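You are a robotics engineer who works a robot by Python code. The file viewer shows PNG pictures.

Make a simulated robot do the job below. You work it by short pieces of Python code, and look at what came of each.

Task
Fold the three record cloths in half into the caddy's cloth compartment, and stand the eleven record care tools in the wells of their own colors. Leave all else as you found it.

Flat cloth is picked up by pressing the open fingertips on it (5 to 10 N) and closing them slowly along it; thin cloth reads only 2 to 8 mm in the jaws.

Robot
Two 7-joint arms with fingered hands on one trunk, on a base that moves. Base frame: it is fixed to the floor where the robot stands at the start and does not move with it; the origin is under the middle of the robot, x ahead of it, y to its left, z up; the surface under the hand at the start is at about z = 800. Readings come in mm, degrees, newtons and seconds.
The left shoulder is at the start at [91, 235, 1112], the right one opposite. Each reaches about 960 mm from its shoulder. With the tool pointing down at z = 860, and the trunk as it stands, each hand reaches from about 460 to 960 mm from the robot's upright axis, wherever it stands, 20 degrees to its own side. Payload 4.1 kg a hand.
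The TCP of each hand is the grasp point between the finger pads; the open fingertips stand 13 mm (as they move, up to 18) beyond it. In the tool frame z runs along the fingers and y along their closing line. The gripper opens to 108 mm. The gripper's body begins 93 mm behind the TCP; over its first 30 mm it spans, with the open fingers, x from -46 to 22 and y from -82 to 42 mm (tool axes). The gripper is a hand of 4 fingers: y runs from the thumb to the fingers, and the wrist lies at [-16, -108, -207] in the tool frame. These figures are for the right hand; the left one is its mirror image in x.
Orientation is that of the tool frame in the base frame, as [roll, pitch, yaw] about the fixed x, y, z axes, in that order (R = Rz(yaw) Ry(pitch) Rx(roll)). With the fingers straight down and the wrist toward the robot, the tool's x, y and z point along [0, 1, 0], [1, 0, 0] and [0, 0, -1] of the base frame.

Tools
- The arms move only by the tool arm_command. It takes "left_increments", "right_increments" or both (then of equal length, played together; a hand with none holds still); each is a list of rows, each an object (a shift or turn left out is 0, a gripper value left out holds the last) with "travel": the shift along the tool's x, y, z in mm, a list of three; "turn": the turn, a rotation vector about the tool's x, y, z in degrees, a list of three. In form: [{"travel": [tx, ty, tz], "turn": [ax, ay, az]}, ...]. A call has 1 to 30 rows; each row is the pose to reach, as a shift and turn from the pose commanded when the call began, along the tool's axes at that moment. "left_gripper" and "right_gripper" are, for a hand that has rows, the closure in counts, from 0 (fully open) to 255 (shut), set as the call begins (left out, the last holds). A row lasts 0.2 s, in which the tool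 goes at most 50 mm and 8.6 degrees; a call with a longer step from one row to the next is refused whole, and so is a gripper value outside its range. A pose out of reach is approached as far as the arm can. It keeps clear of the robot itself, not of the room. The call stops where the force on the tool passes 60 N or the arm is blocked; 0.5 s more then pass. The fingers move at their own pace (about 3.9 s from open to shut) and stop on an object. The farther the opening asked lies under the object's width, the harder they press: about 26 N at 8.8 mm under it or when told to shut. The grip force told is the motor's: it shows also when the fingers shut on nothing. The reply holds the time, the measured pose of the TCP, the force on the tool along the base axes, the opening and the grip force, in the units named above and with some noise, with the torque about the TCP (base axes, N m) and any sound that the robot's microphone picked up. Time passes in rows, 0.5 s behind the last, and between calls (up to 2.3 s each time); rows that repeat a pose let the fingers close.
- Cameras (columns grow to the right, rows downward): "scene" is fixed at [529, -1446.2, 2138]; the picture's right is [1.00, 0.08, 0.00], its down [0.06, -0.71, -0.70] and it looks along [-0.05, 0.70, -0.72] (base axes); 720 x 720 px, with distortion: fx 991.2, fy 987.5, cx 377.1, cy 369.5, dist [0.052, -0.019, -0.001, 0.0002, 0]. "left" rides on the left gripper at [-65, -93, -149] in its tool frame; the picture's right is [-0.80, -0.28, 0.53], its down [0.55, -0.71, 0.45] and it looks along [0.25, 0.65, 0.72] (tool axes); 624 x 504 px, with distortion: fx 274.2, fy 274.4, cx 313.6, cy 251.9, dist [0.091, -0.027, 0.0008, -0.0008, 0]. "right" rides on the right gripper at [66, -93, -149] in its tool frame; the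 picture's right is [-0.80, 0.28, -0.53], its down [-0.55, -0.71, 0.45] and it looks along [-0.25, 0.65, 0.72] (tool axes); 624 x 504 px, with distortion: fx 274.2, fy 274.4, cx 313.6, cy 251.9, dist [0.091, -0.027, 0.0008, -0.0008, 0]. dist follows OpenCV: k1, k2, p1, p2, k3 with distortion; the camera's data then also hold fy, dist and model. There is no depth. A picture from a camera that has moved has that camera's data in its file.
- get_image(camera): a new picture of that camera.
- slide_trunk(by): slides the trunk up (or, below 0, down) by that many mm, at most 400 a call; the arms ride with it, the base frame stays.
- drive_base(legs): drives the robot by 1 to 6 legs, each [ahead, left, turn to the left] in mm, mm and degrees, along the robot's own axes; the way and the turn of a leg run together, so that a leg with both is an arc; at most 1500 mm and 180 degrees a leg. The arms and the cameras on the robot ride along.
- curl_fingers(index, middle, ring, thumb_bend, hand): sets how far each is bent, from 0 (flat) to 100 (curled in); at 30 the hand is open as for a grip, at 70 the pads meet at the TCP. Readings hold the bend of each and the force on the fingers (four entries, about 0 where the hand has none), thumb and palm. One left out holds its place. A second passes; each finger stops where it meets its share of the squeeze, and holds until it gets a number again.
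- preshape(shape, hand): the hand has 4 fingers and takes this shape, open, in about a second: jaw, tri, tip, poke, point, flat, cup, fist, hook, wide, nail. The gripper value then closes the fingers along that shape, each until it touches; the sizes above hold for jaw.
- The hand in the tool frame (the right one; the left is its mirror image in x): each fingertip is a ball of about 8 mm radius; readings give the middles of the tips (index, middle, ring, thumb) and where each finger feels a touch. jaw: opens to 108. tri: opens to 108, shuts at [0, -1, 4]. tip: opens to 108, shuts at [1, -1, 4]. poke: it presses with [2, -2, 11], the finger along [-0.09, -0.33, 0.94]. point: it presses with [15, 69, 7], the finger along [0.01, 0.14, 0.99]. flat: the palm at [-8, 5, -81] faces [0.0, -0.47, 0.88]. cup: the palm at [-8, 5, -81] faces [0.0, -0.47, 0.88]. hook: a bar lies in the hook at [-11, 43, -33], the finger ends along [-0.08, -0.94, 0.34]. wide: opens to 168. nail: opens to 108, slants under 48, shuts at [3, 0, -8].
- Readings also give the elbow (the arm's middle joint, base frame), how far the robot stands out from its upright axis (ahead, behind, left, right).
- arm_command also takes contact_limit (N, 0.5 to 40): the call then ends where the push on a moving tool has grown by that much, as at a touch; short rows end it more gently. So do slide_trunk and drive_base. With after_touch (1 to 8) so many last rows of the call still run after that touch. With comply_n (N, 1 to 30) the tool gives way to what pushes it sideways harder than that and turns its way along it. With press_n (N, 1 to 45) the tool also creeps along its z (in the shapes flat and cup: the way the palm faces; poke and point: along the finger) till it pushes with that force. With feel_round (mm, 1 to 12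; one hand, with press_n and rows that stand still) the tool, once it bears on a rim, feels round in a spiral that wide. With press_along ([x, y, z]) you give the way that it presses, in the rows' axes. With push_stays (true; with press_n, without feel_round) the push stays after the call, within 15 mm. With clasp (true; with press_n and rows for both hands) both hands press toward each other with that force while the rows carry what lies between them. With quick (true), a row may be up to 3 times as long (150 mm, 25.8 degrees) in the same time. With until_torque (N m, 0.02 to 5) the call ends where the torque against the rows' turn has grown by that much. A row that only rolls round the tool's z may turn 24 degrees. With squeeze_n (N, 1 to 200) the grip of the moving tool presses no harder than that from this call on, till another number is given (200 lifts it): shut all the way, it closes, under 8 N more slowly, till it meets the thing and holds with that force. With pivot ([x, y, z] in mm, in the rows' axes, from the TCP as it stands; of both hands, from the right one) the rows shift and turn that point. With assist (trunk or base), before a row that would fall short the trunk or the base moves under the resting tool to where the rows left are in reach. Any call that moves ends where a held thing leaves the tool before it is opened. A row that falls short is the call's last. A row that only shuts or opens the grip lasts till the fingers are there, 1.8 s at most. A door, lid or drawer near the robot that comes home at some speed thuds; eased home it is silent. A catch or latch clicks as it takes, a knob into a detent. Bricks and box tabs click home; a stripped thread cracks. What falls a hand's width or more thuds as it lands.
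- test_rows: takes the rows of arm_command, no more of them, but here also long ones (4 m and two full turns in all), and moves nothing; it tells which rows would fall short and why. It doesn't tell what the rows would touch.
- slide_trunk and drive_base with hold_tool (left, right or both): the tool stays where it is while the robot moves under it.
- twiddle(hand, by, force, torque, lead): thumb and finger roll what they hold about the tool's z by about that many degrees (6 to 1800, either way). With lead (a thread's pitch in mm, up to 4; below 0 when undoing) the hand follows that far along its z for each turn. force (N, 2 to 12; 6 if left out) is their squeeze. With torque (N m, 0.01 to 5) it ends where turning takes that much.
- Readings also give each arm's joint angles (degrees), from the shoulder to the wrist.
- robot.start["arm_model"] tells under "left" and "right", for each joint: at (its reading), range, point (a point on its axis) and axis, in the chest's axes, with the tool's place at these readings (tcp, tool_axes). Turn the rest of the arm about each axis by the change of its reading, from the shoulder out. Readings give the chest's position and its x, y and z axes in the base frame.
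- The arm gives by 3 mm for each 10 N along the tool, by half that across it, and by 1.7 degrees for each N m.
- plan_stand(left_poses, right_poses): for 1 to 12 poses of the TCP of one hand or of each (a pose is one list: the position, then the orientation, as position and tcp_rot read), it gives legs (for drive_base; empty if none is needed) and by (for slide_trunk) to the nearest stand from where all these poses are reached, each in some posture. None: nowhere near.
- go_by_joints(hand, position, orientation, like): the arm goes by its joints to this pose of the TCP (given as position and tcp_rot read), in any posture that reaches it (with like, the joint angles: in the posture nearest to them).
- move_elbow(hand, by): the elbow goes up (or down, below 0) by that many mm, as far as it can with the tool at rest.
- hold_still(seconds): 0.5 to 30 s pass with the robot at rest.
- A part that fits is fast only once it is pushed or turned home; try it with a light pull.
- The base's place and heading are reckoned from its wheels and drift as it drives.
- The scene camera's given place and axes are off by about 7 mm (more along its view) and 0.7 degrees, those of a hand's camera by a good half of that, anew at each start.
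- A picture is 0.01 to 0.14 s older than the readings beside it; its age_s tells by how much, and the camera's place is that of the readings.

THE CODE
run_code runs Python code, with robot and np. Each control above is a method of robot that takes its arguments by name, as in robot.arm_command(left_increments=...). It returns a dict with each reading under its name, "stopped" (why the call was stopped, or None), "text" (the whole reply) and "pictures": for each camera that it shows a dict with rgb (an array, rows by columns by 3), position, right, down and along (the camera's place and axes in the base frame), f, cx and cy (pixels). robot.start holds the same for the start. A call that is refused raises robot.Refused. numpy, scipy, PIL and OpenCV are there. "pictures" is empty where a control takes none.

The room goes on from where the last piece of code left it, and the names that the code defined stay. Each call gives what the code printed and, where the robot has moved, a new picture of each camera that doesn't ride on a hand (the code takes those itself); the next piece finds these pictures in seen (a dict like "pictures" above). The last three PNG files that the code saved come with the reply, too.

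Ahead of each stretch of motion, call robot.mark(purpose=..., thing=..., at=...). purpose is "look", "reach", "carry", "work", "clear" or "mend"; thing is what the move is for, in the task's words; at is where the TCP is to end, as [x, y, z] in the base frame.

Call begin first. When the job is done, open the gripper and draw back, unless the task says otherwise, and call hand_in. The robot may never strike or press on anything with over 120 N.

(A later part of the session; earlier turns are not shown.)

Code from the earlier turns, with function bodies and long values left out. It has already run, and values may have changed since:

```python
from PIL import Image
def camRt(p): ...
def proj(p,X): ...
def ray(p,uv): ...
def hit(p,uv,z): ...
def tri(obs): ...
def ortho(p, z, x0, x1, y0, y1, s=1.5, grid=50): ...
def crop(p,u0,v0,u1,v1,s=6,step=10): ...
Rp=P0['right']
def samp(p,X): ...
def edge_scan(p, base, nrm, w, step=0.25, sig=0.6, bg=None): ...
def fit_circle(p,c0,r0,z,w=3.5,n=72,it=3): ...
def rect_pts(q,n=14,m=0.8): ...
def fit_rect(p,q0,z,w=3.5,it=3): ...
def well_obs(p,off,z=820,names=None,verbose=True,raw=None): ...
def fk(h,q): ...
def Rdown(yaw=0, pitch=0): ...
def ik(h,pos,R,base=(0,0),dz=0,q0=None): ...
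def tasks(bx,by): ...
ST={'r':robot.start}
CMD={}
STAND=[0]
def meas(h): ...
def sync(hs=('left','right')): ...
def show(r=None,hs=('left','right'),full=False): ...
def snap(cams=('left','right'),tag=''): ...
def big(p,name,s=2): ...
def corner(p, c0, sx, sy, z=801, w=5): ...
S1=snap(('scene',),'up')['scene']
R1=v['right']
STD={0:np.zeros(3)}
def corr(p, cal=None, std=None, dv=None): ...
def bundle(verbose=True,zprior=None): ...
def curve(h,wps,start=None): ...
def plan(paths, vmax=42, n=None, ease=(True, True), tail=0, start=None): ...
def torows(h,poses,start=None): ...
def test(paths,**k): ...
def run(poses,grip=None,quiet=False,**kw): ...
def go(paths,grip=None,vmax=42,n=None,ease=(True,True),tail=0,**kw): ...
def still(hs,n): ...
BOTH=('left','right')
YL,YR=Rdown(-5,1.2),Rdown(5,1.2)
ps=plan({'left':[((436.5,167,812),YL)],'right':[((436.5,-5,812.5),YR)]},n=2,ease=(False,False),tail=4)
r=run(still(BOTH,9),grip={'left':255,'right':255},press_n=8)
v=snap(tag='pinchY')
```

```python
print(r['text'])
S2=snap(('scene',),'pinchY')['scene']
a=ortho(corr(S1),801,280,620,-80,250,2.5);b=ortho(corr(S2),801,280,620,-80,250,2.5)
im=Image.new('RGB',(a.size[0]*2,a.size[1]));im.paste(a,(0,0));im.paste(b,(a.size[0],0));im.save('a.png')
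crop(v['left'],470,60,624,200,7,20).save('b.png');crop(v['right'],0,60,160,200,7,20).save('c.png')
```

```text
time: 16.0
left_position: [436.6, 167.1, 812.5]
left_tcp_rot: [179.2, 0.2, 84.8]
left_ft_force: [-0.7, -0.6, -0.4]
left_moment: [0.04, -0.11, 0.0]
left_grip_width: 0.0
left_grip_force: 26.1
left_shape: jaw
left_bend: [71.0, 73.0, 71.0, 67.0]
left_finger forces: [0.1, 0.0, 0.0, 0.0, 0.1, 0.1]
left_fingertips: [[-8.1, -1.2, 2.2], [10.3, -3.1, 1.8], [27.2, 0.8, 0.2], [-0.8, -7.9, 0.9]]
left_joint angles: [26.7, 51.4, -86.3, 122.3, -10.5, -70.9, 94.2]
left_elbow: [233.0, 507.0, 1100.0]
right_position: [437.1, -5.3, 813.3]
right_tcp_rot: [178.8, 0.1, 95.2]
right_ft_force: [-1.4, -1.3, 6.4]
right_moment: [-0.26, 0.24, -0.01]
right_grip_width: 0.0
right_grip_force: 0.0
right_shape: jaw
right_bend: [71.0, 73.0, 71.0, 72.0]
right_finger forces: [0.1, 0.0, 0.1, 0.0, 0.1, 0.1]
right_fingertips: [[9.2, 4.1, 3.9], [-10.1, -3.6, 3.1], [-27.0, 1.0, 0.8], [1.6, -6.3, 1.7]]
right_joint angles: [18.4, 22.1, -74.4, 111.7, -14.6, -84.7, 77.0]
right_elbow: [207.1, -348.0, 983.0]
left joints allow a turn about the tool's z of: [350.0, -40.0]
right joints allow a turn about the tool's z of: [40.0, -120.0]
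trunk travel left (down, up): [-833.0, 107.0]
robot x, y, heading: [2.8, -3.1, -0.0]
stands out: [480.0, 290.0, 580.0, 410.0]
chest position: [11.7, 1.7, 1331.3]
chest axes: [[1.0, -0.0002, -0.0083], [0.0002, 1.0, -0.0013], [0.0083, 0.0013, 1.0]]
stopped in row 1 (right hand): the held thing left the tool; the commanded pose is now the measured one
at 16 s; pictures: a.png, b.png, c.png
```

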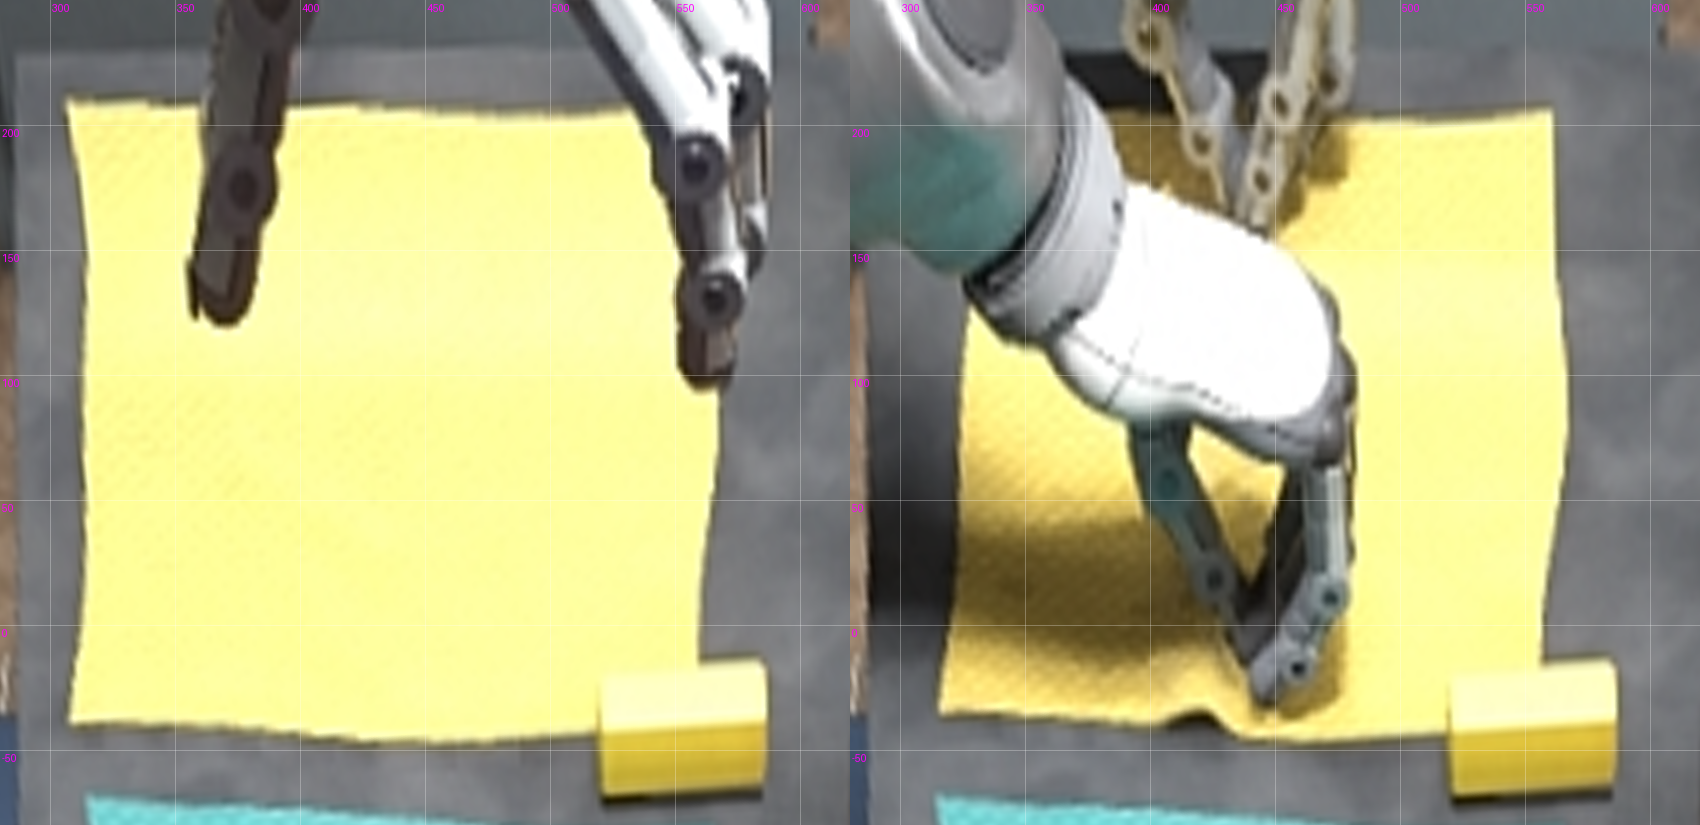

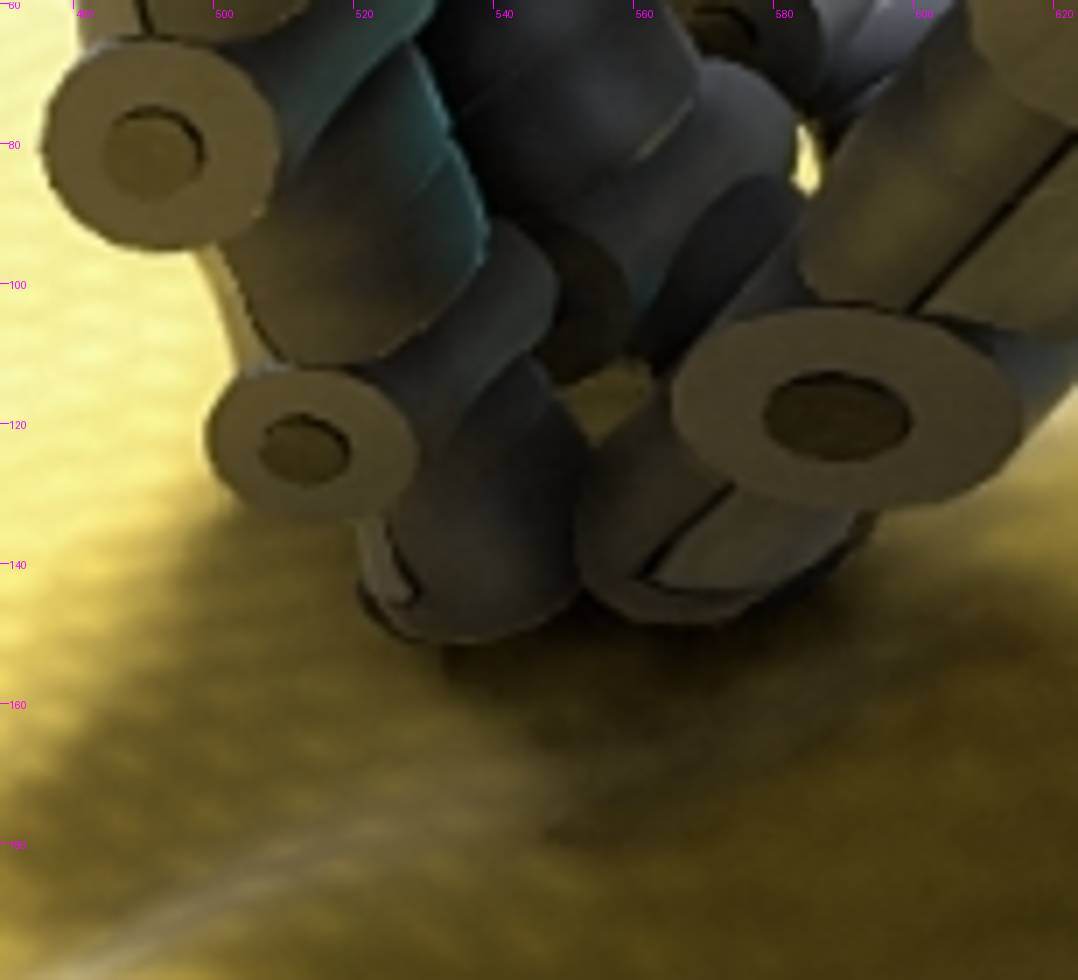

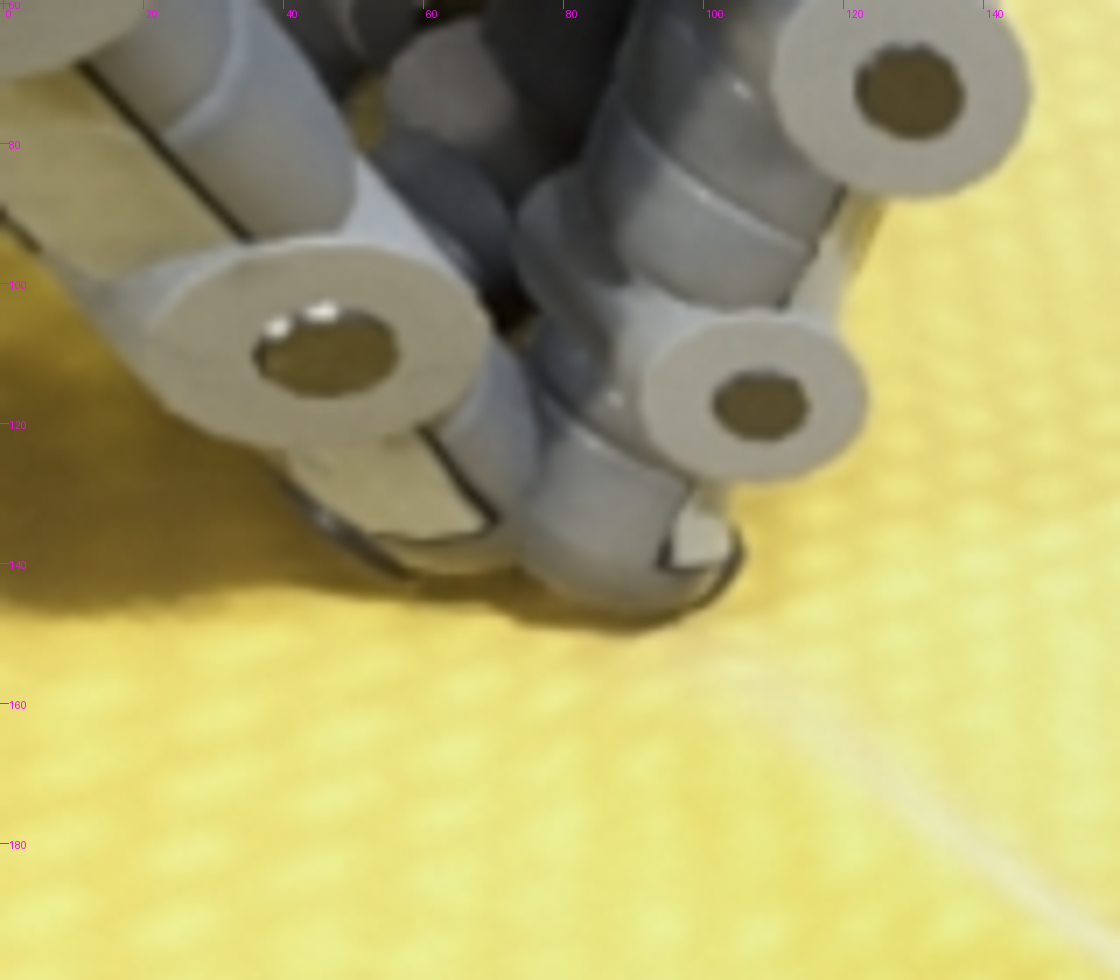

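```python
YL,YR=Rdown(-4,0.2),Rdown(4,0.2)
robot.mark(purpose='mend',thing='yellow record cloth',at=[440,167,812])
sync()
ps={'left':[(np.array([437,167,822.]),YL)]+[(np.array([440,167,826.]),YL)]*7+[(np.array([440,167,z]),YL) for z in(821,817.5)],
    'right':[(np.array([437,-5,822.]),YR)]+[(np.array([440,-5,826.]),YR)]*7+[(np.array([440,-5,z]),YR) for z in(821,817.5)]}
r=run(ps,grip={'left':50,'right':50}); show(full=True)
ps=plan({'left':[((440,167,811.5),YL)],'right':[((440,-5,811.8),YR)]},n=2,ease=(False,False),tail=4)
r=run(ps,press_n=10,quiet=True); show(full=True)
```

```text
err left [-0.4  1.  -0.8] [ 0.1 -0.1 -0.1]
  err right [-0.1  1.3 -1.6] [-0.2 -0.   0.2]
t 18.4 stopped: None
  left [439.6, 168.0, 816.7] [179.7, -0.1, 85.9] F [0.1, -0.1, 0.5] w 89.6 gf 0.0 ff [0.1, 0.0, 0.0, 0.0, 0.0, 0.0] q [27, 51, -85, 123, -9, -73, 94]
  right [439.9, -3.7, 815.9] [179.8, 0.2, 94.2] F [-0.8, -0.7, 2.9] w 85.3 gf 0.0 ff [0.1, 0.1, 0.0, 0.1, 0.0, 0.1] q [19, 21, -73, 112, -13, -86, 76]
   > left joints allow a turn about the tool's z of: [350.0, -40.0]
   > right joints allow a turn about the tool's z of: [30.0, -110.0]
t 18.4 stopped: None
  left [439.6, 168.0, 816.7] [179.7, -0.1, 85.9] F [0.1, -0.1, 0.5] w 89.6 gf 0.0 ff [0.1, 0.0, 0.0, 0.0, 0.0, 0.0] q [27, 51, -85, 123, -9, -73, 94]
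    tips [[-8.1, 50.8, 3.8], [9.3, 50.4, 3.5], [27.2, 50.7, -0.2], [5.8, -52.3, 3.6]] M [-0.03, 0.15, 0.0]
  right [439.9, -3.7, 815.9] [179.8, 0.2, 94.2] F [-0.8, -0.7, 2.9] w 85.3 gf 0.0 ff [0.1, 0.1, 0.0, 0.1, 0.0, 0.1] q [19, 21, -73, 112, -13, -86, 76]
    tips [[9.3, 50.9, 5.0], [-8.6, 50.6, 3.5], [-27.1, 50.9, -0.1], [-5.4, -50.2, 2.4]] M [-0.1, -0.03, 0.2]
   > left joints allow a turn about the tool's z of: [350.0, -40.0]
   > right joints allow a turn about the tool's z of: [30.0, -110.0]
t 20.1 stopped: None
  left [440.7, 167.1, 812.2] [179.2, -0.1, 85.9] F [0.5, 2.0, 9.9] w 83.2 gf 1.7 ff [0.0, 0.0, 0.0, 0.1, 1.2, 0.1] q [26, 50, -85, 122, -10, -72, 94]
    tips [[-7.4, 46.2, 4.5], [10.3, 49.5, 4.5], [27.2, 42.6, 0.8], [5.2, -50.0, 3.6]] M [-0.07, -0.22, 0.06]
  right [440.6, -3.8, 812.5] [179.2, 0.2, 94.2] F [-0.9, -0.6, 10.1] w 85.1 gf 0.0 ff [0.0, 0.1, 0.0, 0.0, 0.0, 0.0] q [18, 21, -74, 111, -14, -85, 77]
    tips [[9.3, 50.9, 5.0], [-10.7, 50.0, 3.2], [-27.1, 50.9, -0.1], [-5.4, -50.2, 2.4]] M [-0.23, -0.07, 0.12]
   > left_mean force: [0.41, 1.86, 12.27]
   > left_touch: [-, -, -, [2.3, -57.4, 11.0]]
   > right_mean force: [-0.33, -0.28, 10.39]
   > left joints allow a turn about the tool's z of: [350.0, -40.0]
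   > right joints allow a turn about the tool's z of: [30.0, -110.0]
at 20 s; pictures: scene
```

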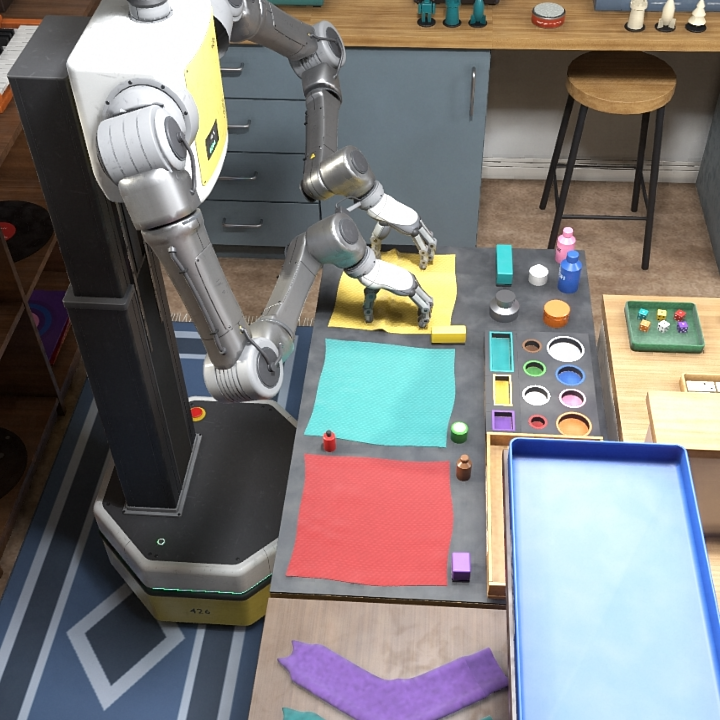

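```python
def pair(a,b,name):
    im=Image.new('RGB',(a.size[0]+b.size[0],max(a.size[1],b.size[1])));im.paste(a,(0,0));im.paste(b,(a.size[0],0));im.save(name)
v=snap(tag='p'); pair(Image.fromarray(v['left']['rgb']),Image.fromarray(v['right']['rgb']),'a.png')
robot.mark(purpose='work',thing='yellow record cloth',at=[440,167,812])
r=run(still(BOTH,3),grip={'left':140,'right':140},press_n=10,quiet=True); show(full=True)
v=snap(('left','right','scene'),tag='p'); pair(Image.fromarray(v['left']['rgb']),Image.fromarray(v['right']['rgb']),'b.png')
ortho(corr(v['scene']),801,280,620,-80,250,2.5).save('c.png')
```

```text
t 22.6 stopped: None
  left [442.1, 166.8, 812.8] [179.2, -0.1, 85.8] F [3.6, 0.0, 12.0] w 24.3 gf 0.6 ff [0.0, 0.0, 0.0, 0.0, 4.5, 0.1] q [26, 51, -85, 122, -10, -72, 94]
    tips [[-7.6, 15.0, 3.9], [10.2, 22.2, 4.2], [27.8, 12.9, -0.5], [0.3, -17.7, 1.6]] M [0.01, -0.02, 0.03]
  right [441.3, -3.9, 812.7] [179.2, 0.2, 94.2] F [3.2, -0.9, 11.2] w 28.9 gf 1.0 ff [0.0, 0.0, 0.0, 0.0, 0.1, 0.0] q [18, 21, -73, 111, -14, -85, 77]
    tips [[7.8, 14.8, 3.3], [-9.7, 28.9, 3.3], [-27.3, 17.8, 1.2], [0.5, -16.0, 1.7]] M [-0.05, -0.07, 0.12]
   > left_mean force: [3.72, -0.45, 10.89]
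   > left_touch: [-, -, -, [-3.3, -21.4, 12.2]]
   > right_mean force: [2.84, -0.96, 11.74]
   > left joints allow a turn about the tool's z of: [350.0, -40.0]
   > right joints allow a turn about the tool's z of: [30.0, -110.0]
at 23 s; pictures: scene, a.png, b.png, c.png
```

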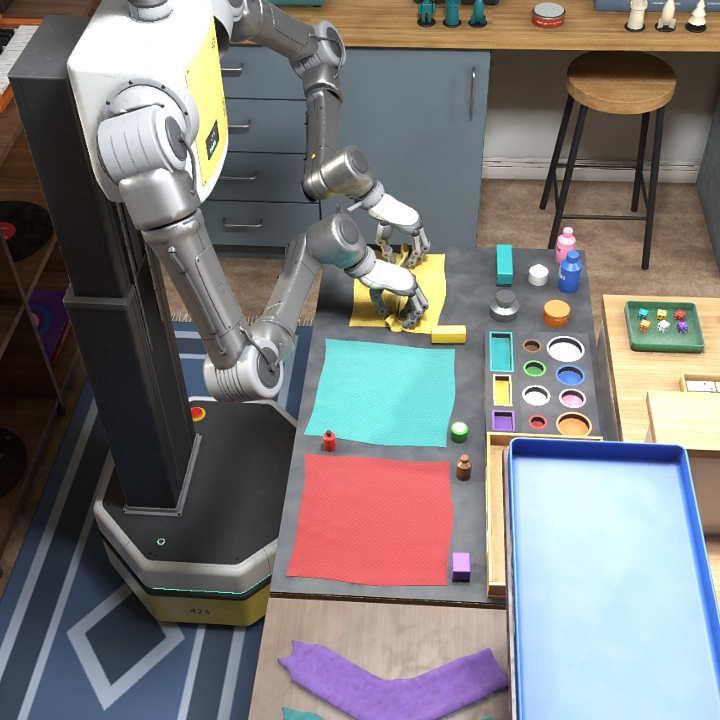

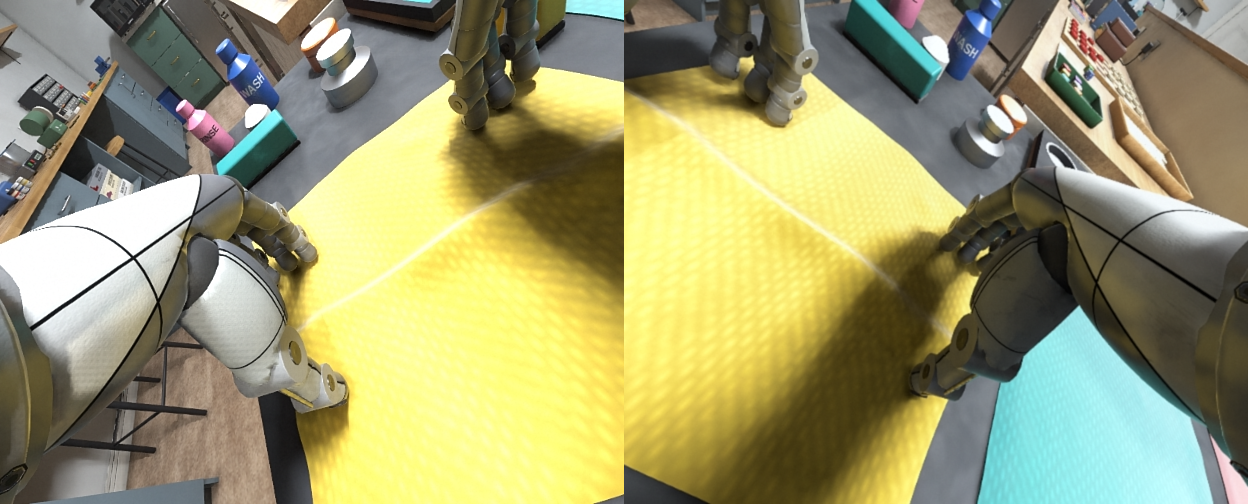

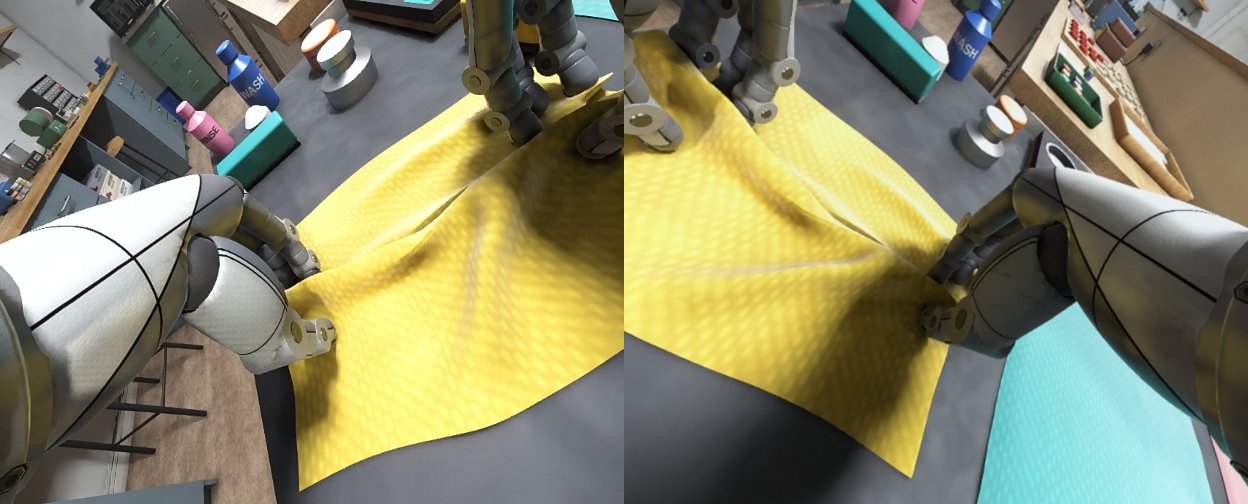

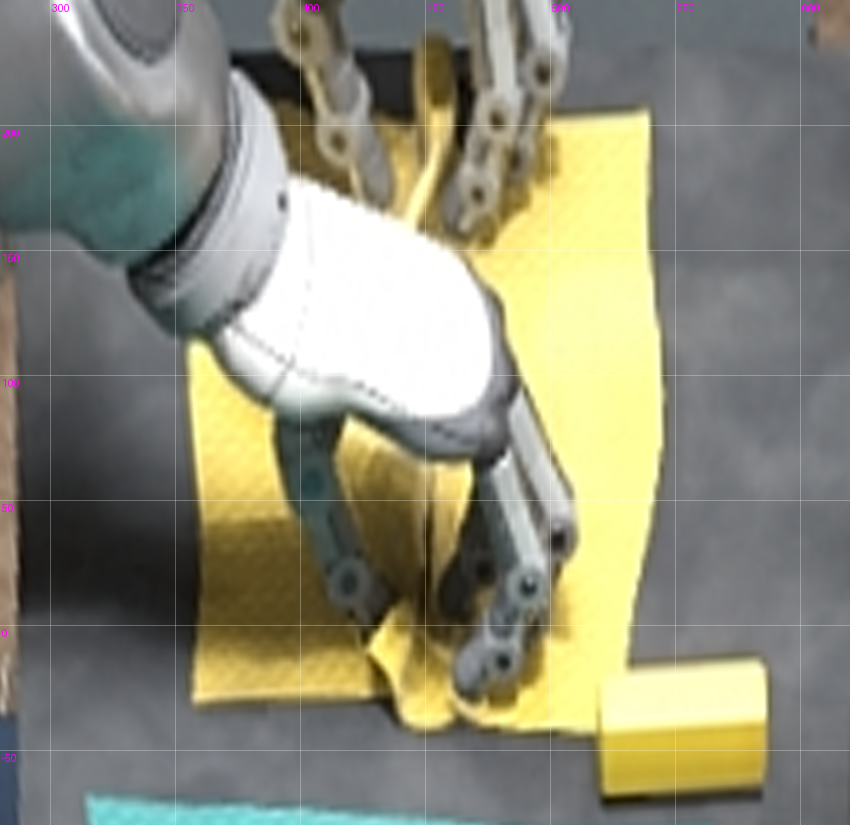

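```python
r=run(still(BOTH,2),grip={'left':255,'right':255},press_n=8,quiet=True); show(full=True)
def look(name='a.png',tag=''):
    v=snap(('left','right','scene'),tag=tag); pair(Image.fromarray(v['left']['rgb']),Image.fromarray(v['right']['rgb']),name); return v
v=look()
ortho(corr(v['scene']),801,280,620,-80,250,2.5).save('c.png')
```

```text
t 23.9 stopped: None
  left [440.9, 167.4, 811.9] [179.4, 0.0, 85.9] F [1.1, 2.4, 7.5] w 9.7 gf 25.8 ff [0.0, 0.0, 0.0, 0.0, 0.1, 0.0] q [26, 51, -85, 122, -10, -72, 94]
    tips [[-7.6, 9.9, 2.7], [9.6, 8.7, 2.3], [27.9, 8.6, -0.2], [-2.0, -4.1, -1.4]] M [-0.16, -0.24, -0.01]
  right [440.5, -4.0, 812.3] [179.5, 0.1, 94.2] F [2.2, -1.0, 8.8] w 15.9 gf 25.7 ff [0.0, 0.0, 0.0, 0.0, 0.1, 0.0] q [18, 21, -73, 111, -14, -85, 76]
    tips [[7.7, 11.2, 3.1], [-9.2, 17.2, 1.7], [-26.7, 13.1, 0.5], [2.9, -2.5, -1.0]] M [0.25, 0.22, 0.28]
   > left_mean force: [1.44, -0.03, 5.69]
   > right_mean force: [2.11, -2.13, 6.67]
   > left joints allow a turn about the tool's z of: [350.0, -40.0]
   > right joints allow a turn about the tool's z of: [30.0, -110.0]
at 24 s; pictures: scene, a.png, c.png
```

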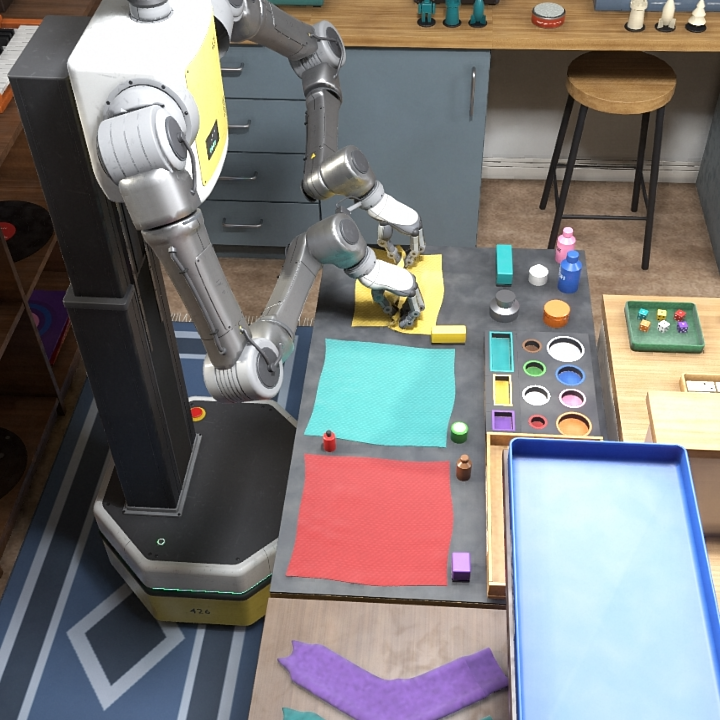

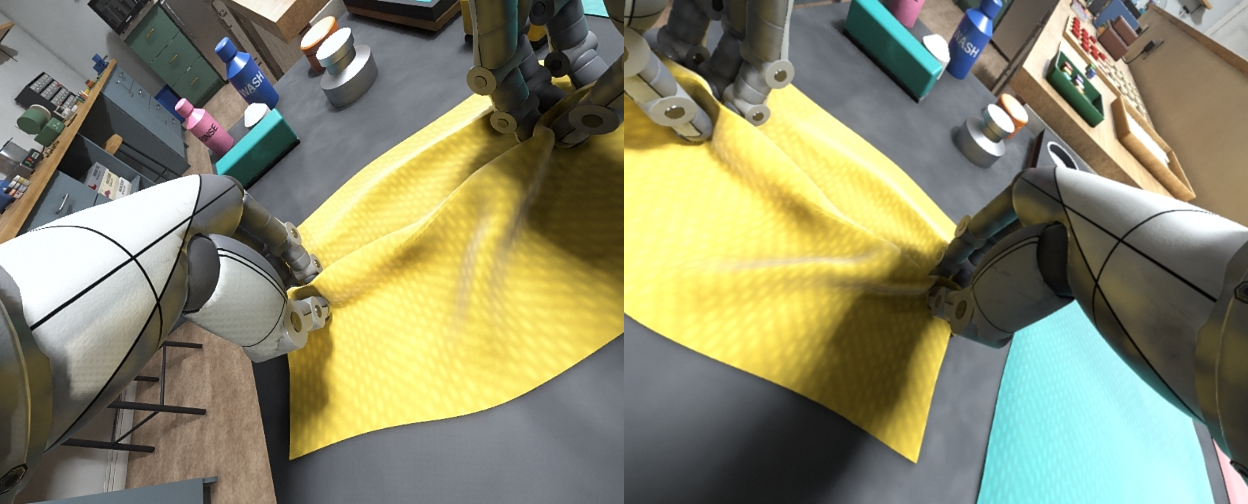

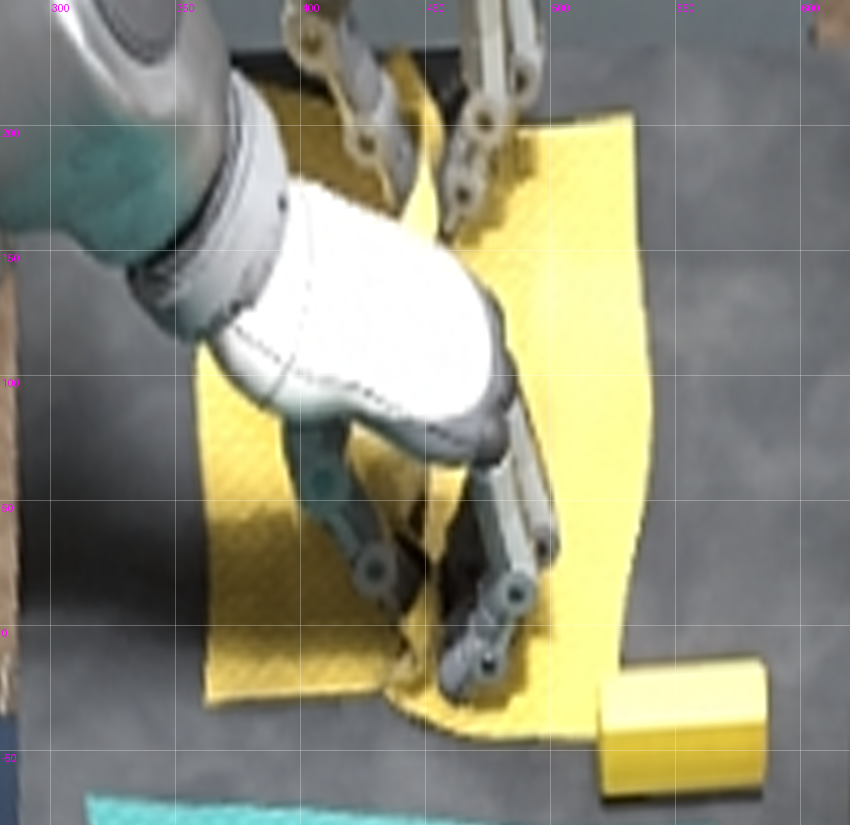

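```python
pa={'left':[((443,168,900),Rdown(-4,0)),((490,169,965),Rdown(-4,0))],'right':[((443,-5,900),Rdown(4,0)),((490,-6,965),Rdown(4,0))]}
t=test(pa,vmax=22)
if 'every row' in t['text']:
    robot.mark(purpose='carry',thing='yellow record cloth',at=[490,169,965])
    go(pa,vmax=22)
    v=look(); crop(v['scene'],300,130,520,360,5,20).save('c.png')
```

```text
10 rows: every row is in reach
left fingertips at the last pose, as now bent (base frame): [[500.0, 160.0, 955.0], [496.0, 179.0, 957.0], [492.0, 197.0, 960.0], [487.0, 167.0, 960.0]]
right fingertips at the last pose, as now bent (base frame): [[501.0, 4.0, 956.0], [501.0, -16.0, 958.0], [497.0, -33.0, 960.0], [491.0, -3.0, 962.0]]
  err left [-0.8 -0.6 -3.3] [0.1 0.4 0.4]
  err right [ 0.7  0.  -2.3] [-0.   0.2 -0.1]
t 28.8 stopped: None
  left [489.2, 168.4, 961.7] [-179.6, -0.1, 86.4] F [-1.2, -3.0, -0.2] w 0.0 gf 26.0 ff [0.0, 0.0, 0.0, 0.0, 0.0, 0.0] q [40, 57, -76, 139, 13, -84, 89]
  right [490.7, -6.0, 962.7] [-179.8, 0.0, 93.9] F [-0.3, 1.0, 2.0] w 0.3 gf 25.6 ff [0.0, 0.0, 0.1, 0.1, 0.1, 0.1] q [29, 18, -61, 125, 0, -106, 67]
   > left joints allow a turn about the tool's z of: [80.0, -60.0]
   > right joints allow a turn about the tool's z of: [20.0, -280.0]
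at 29 s; pictures: scene, a.png, c.png
```

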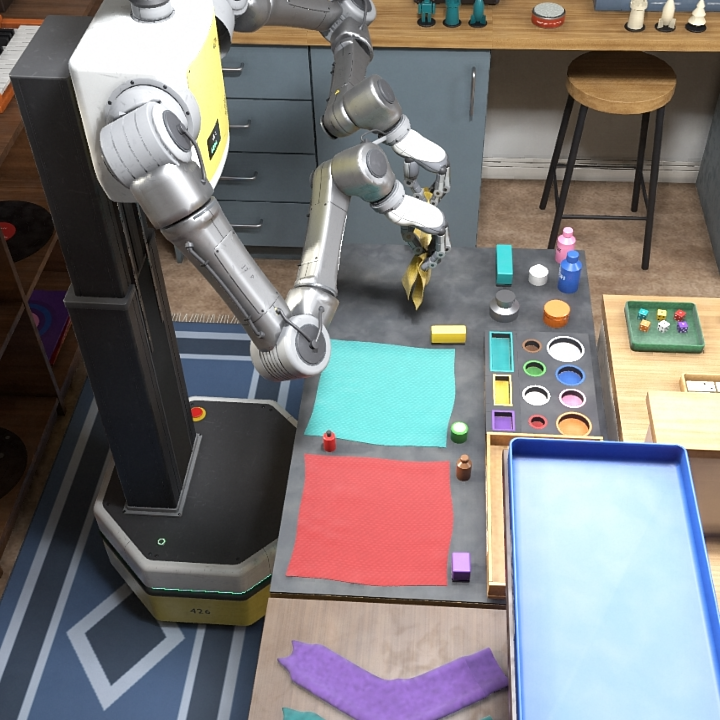

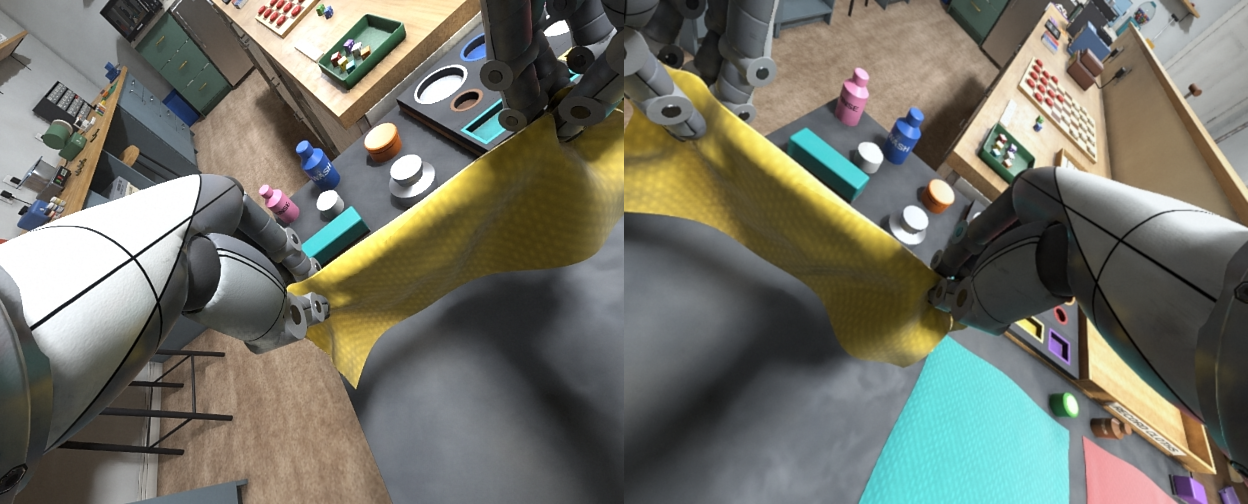

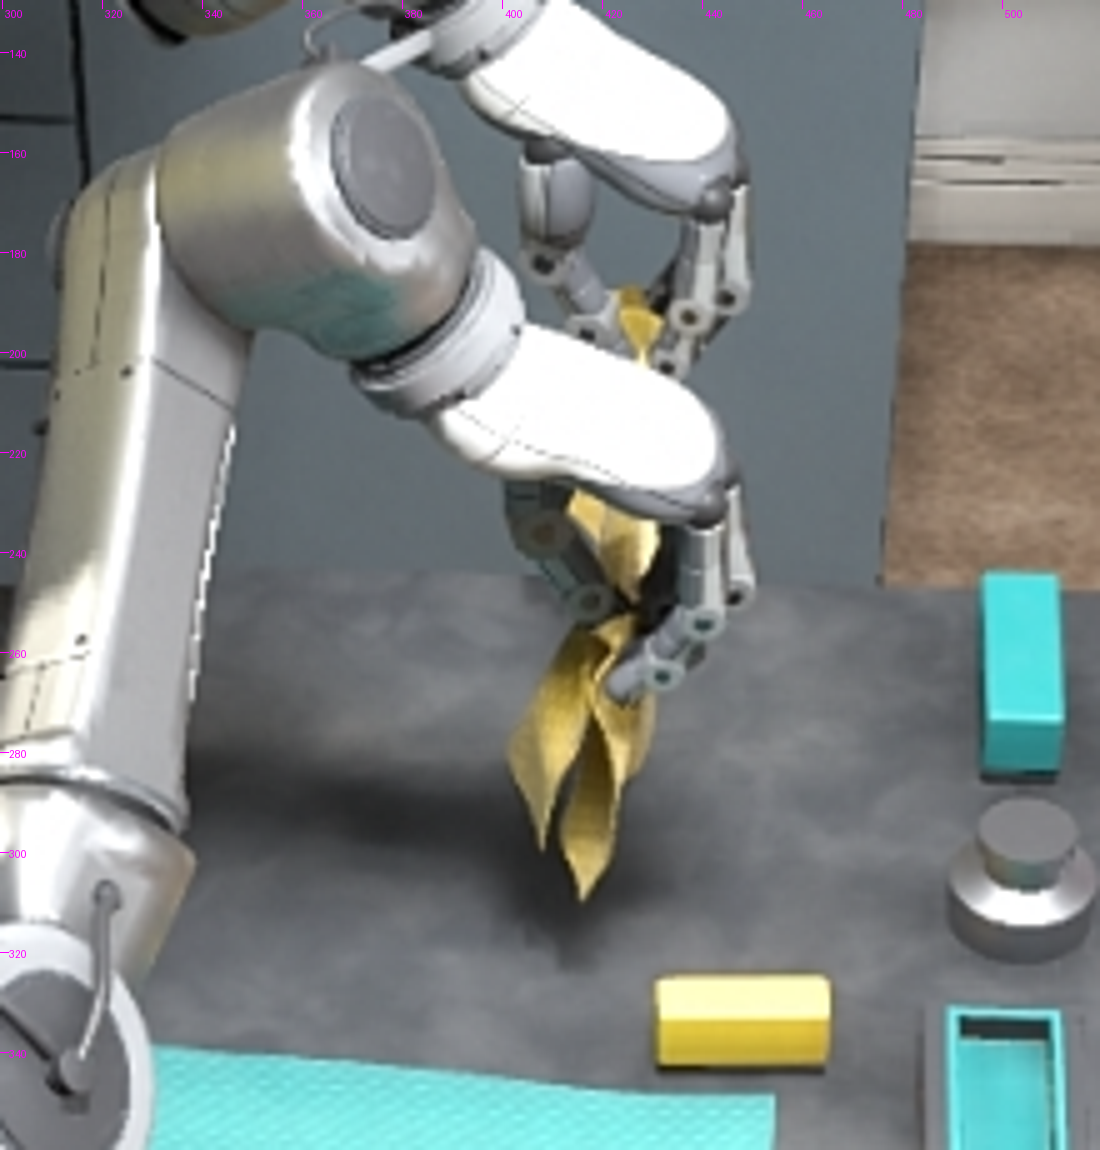

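```python
R1c=corr(R1,dv=R1['dv']);R0c=corr(Rp,dv=Rp['dv'])
for z in (842,):
    a=ortho(R1c,z,590,850,-650,-290,2.4,20);b=ortho(R0c,z,590,850,-650,-290,2.4,20);c=ortho(corr(S1),z,590,700,-650,-290,2.4,20)
    im=Image.new('RGB',(a.size[0]*2+c.size[0],a.size[1]));im.paste(a,(0,0));im.paste(b,(a.size[0],0));im.paste(c,(2*a.size[0],0));im.save('a.png')
a=ortho(R1c,808,590,850,-650,-290,2.4,20);b=ortho(R0c,808,590,850,-650,-290,2.4,20);pair(a,b,'b.png')
```

```text
at 29 s; pictures: a.png, b.png
```

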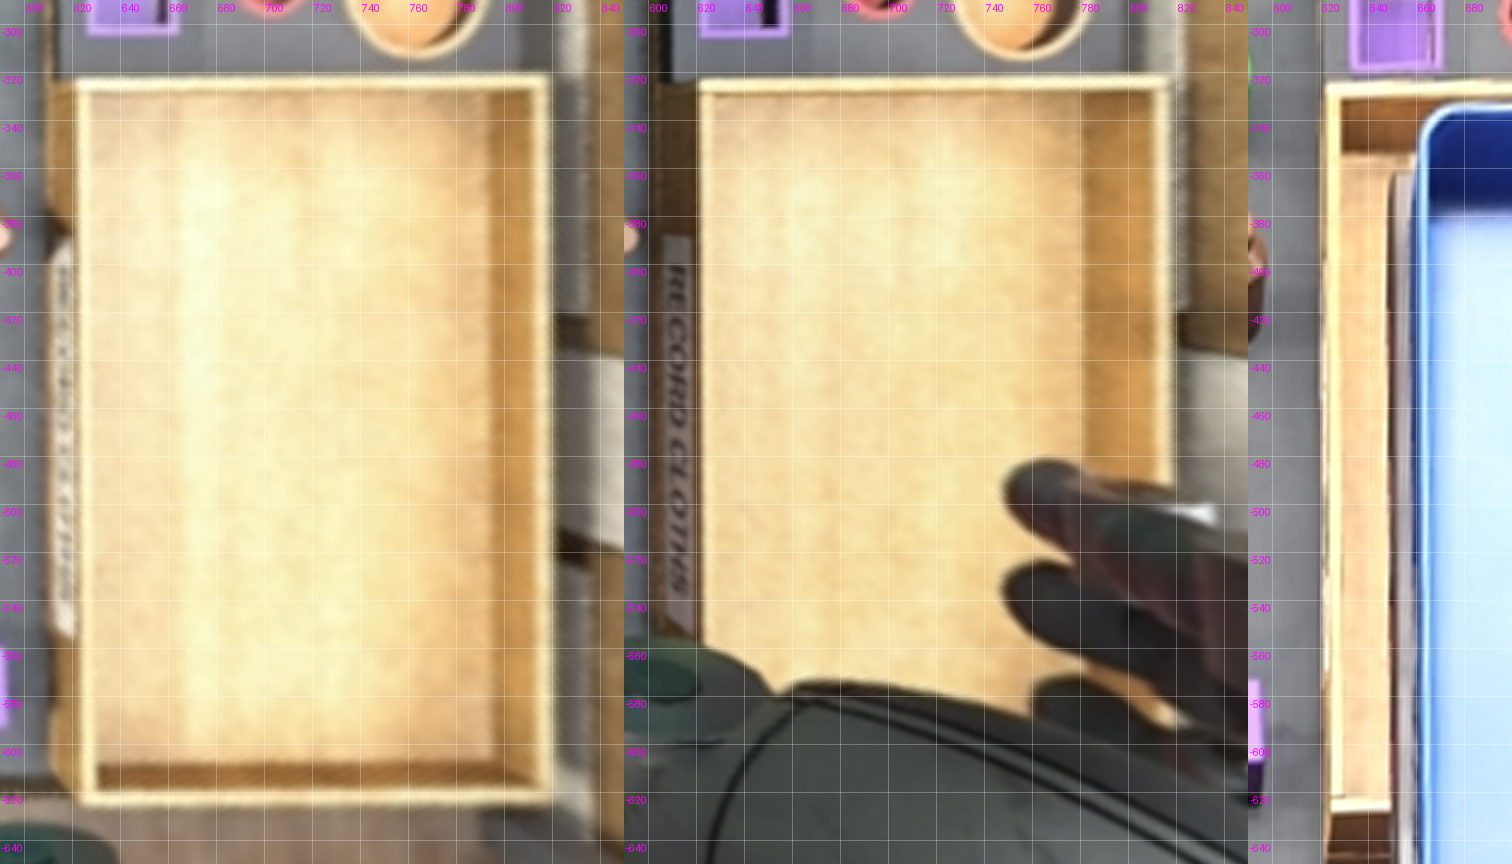

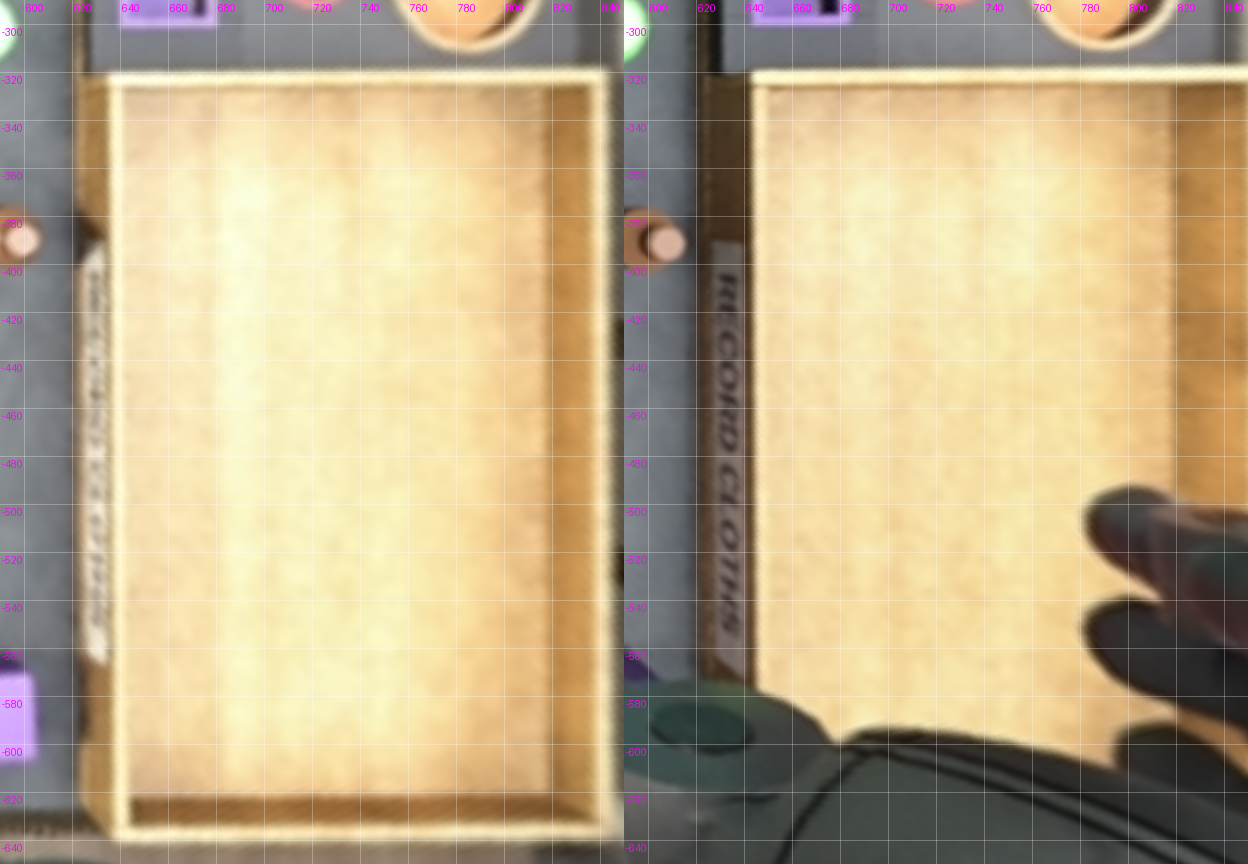

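```python
vY=v
robot.mark(purpose='carry',thing='yellow record cloth',at=[490,-232,962])
r=robot.drive_base(legs=[[0,-400,0]]); ST['r']=r; sync(); show(); print(r['robot x, y, heading'])
STAND[0]=1; STD[1]=np.zeros(3)
v=look(tag='st1')
pair(ortho(corr(v['left']),822.4,560,860,-650,0,1.8),ortho(corr(v['right']),822.4,560,860,-650,0,1.8),'b.png')
```

```text
t 32.0 stopped: None
  left [490.4, -221.5, 961.4] [-179.6, -0.1, 86.4] F [-0.1, -2.9, 0.3] w 0.0 gf 26.7 ff [0.1, 0.0, 0.1, 0.1, 0.0, 0.0] q [40, 57, -76, 138, 13, -84, 89]
  right [491.3, -396.6, 961.8] [-179.8, -0.1, 93.9] F [1.2, 0.6, 2.0] w 0.3 gf 26.0 ff [0.0, 0.1, 0.1, 0.0, 0.0, 0.0] q [29, 18, -61, 125, 0, -105, 67]
[1.5, -393.3, 0.1]
at 32 s; pictures: scene, a.png, b.png
```

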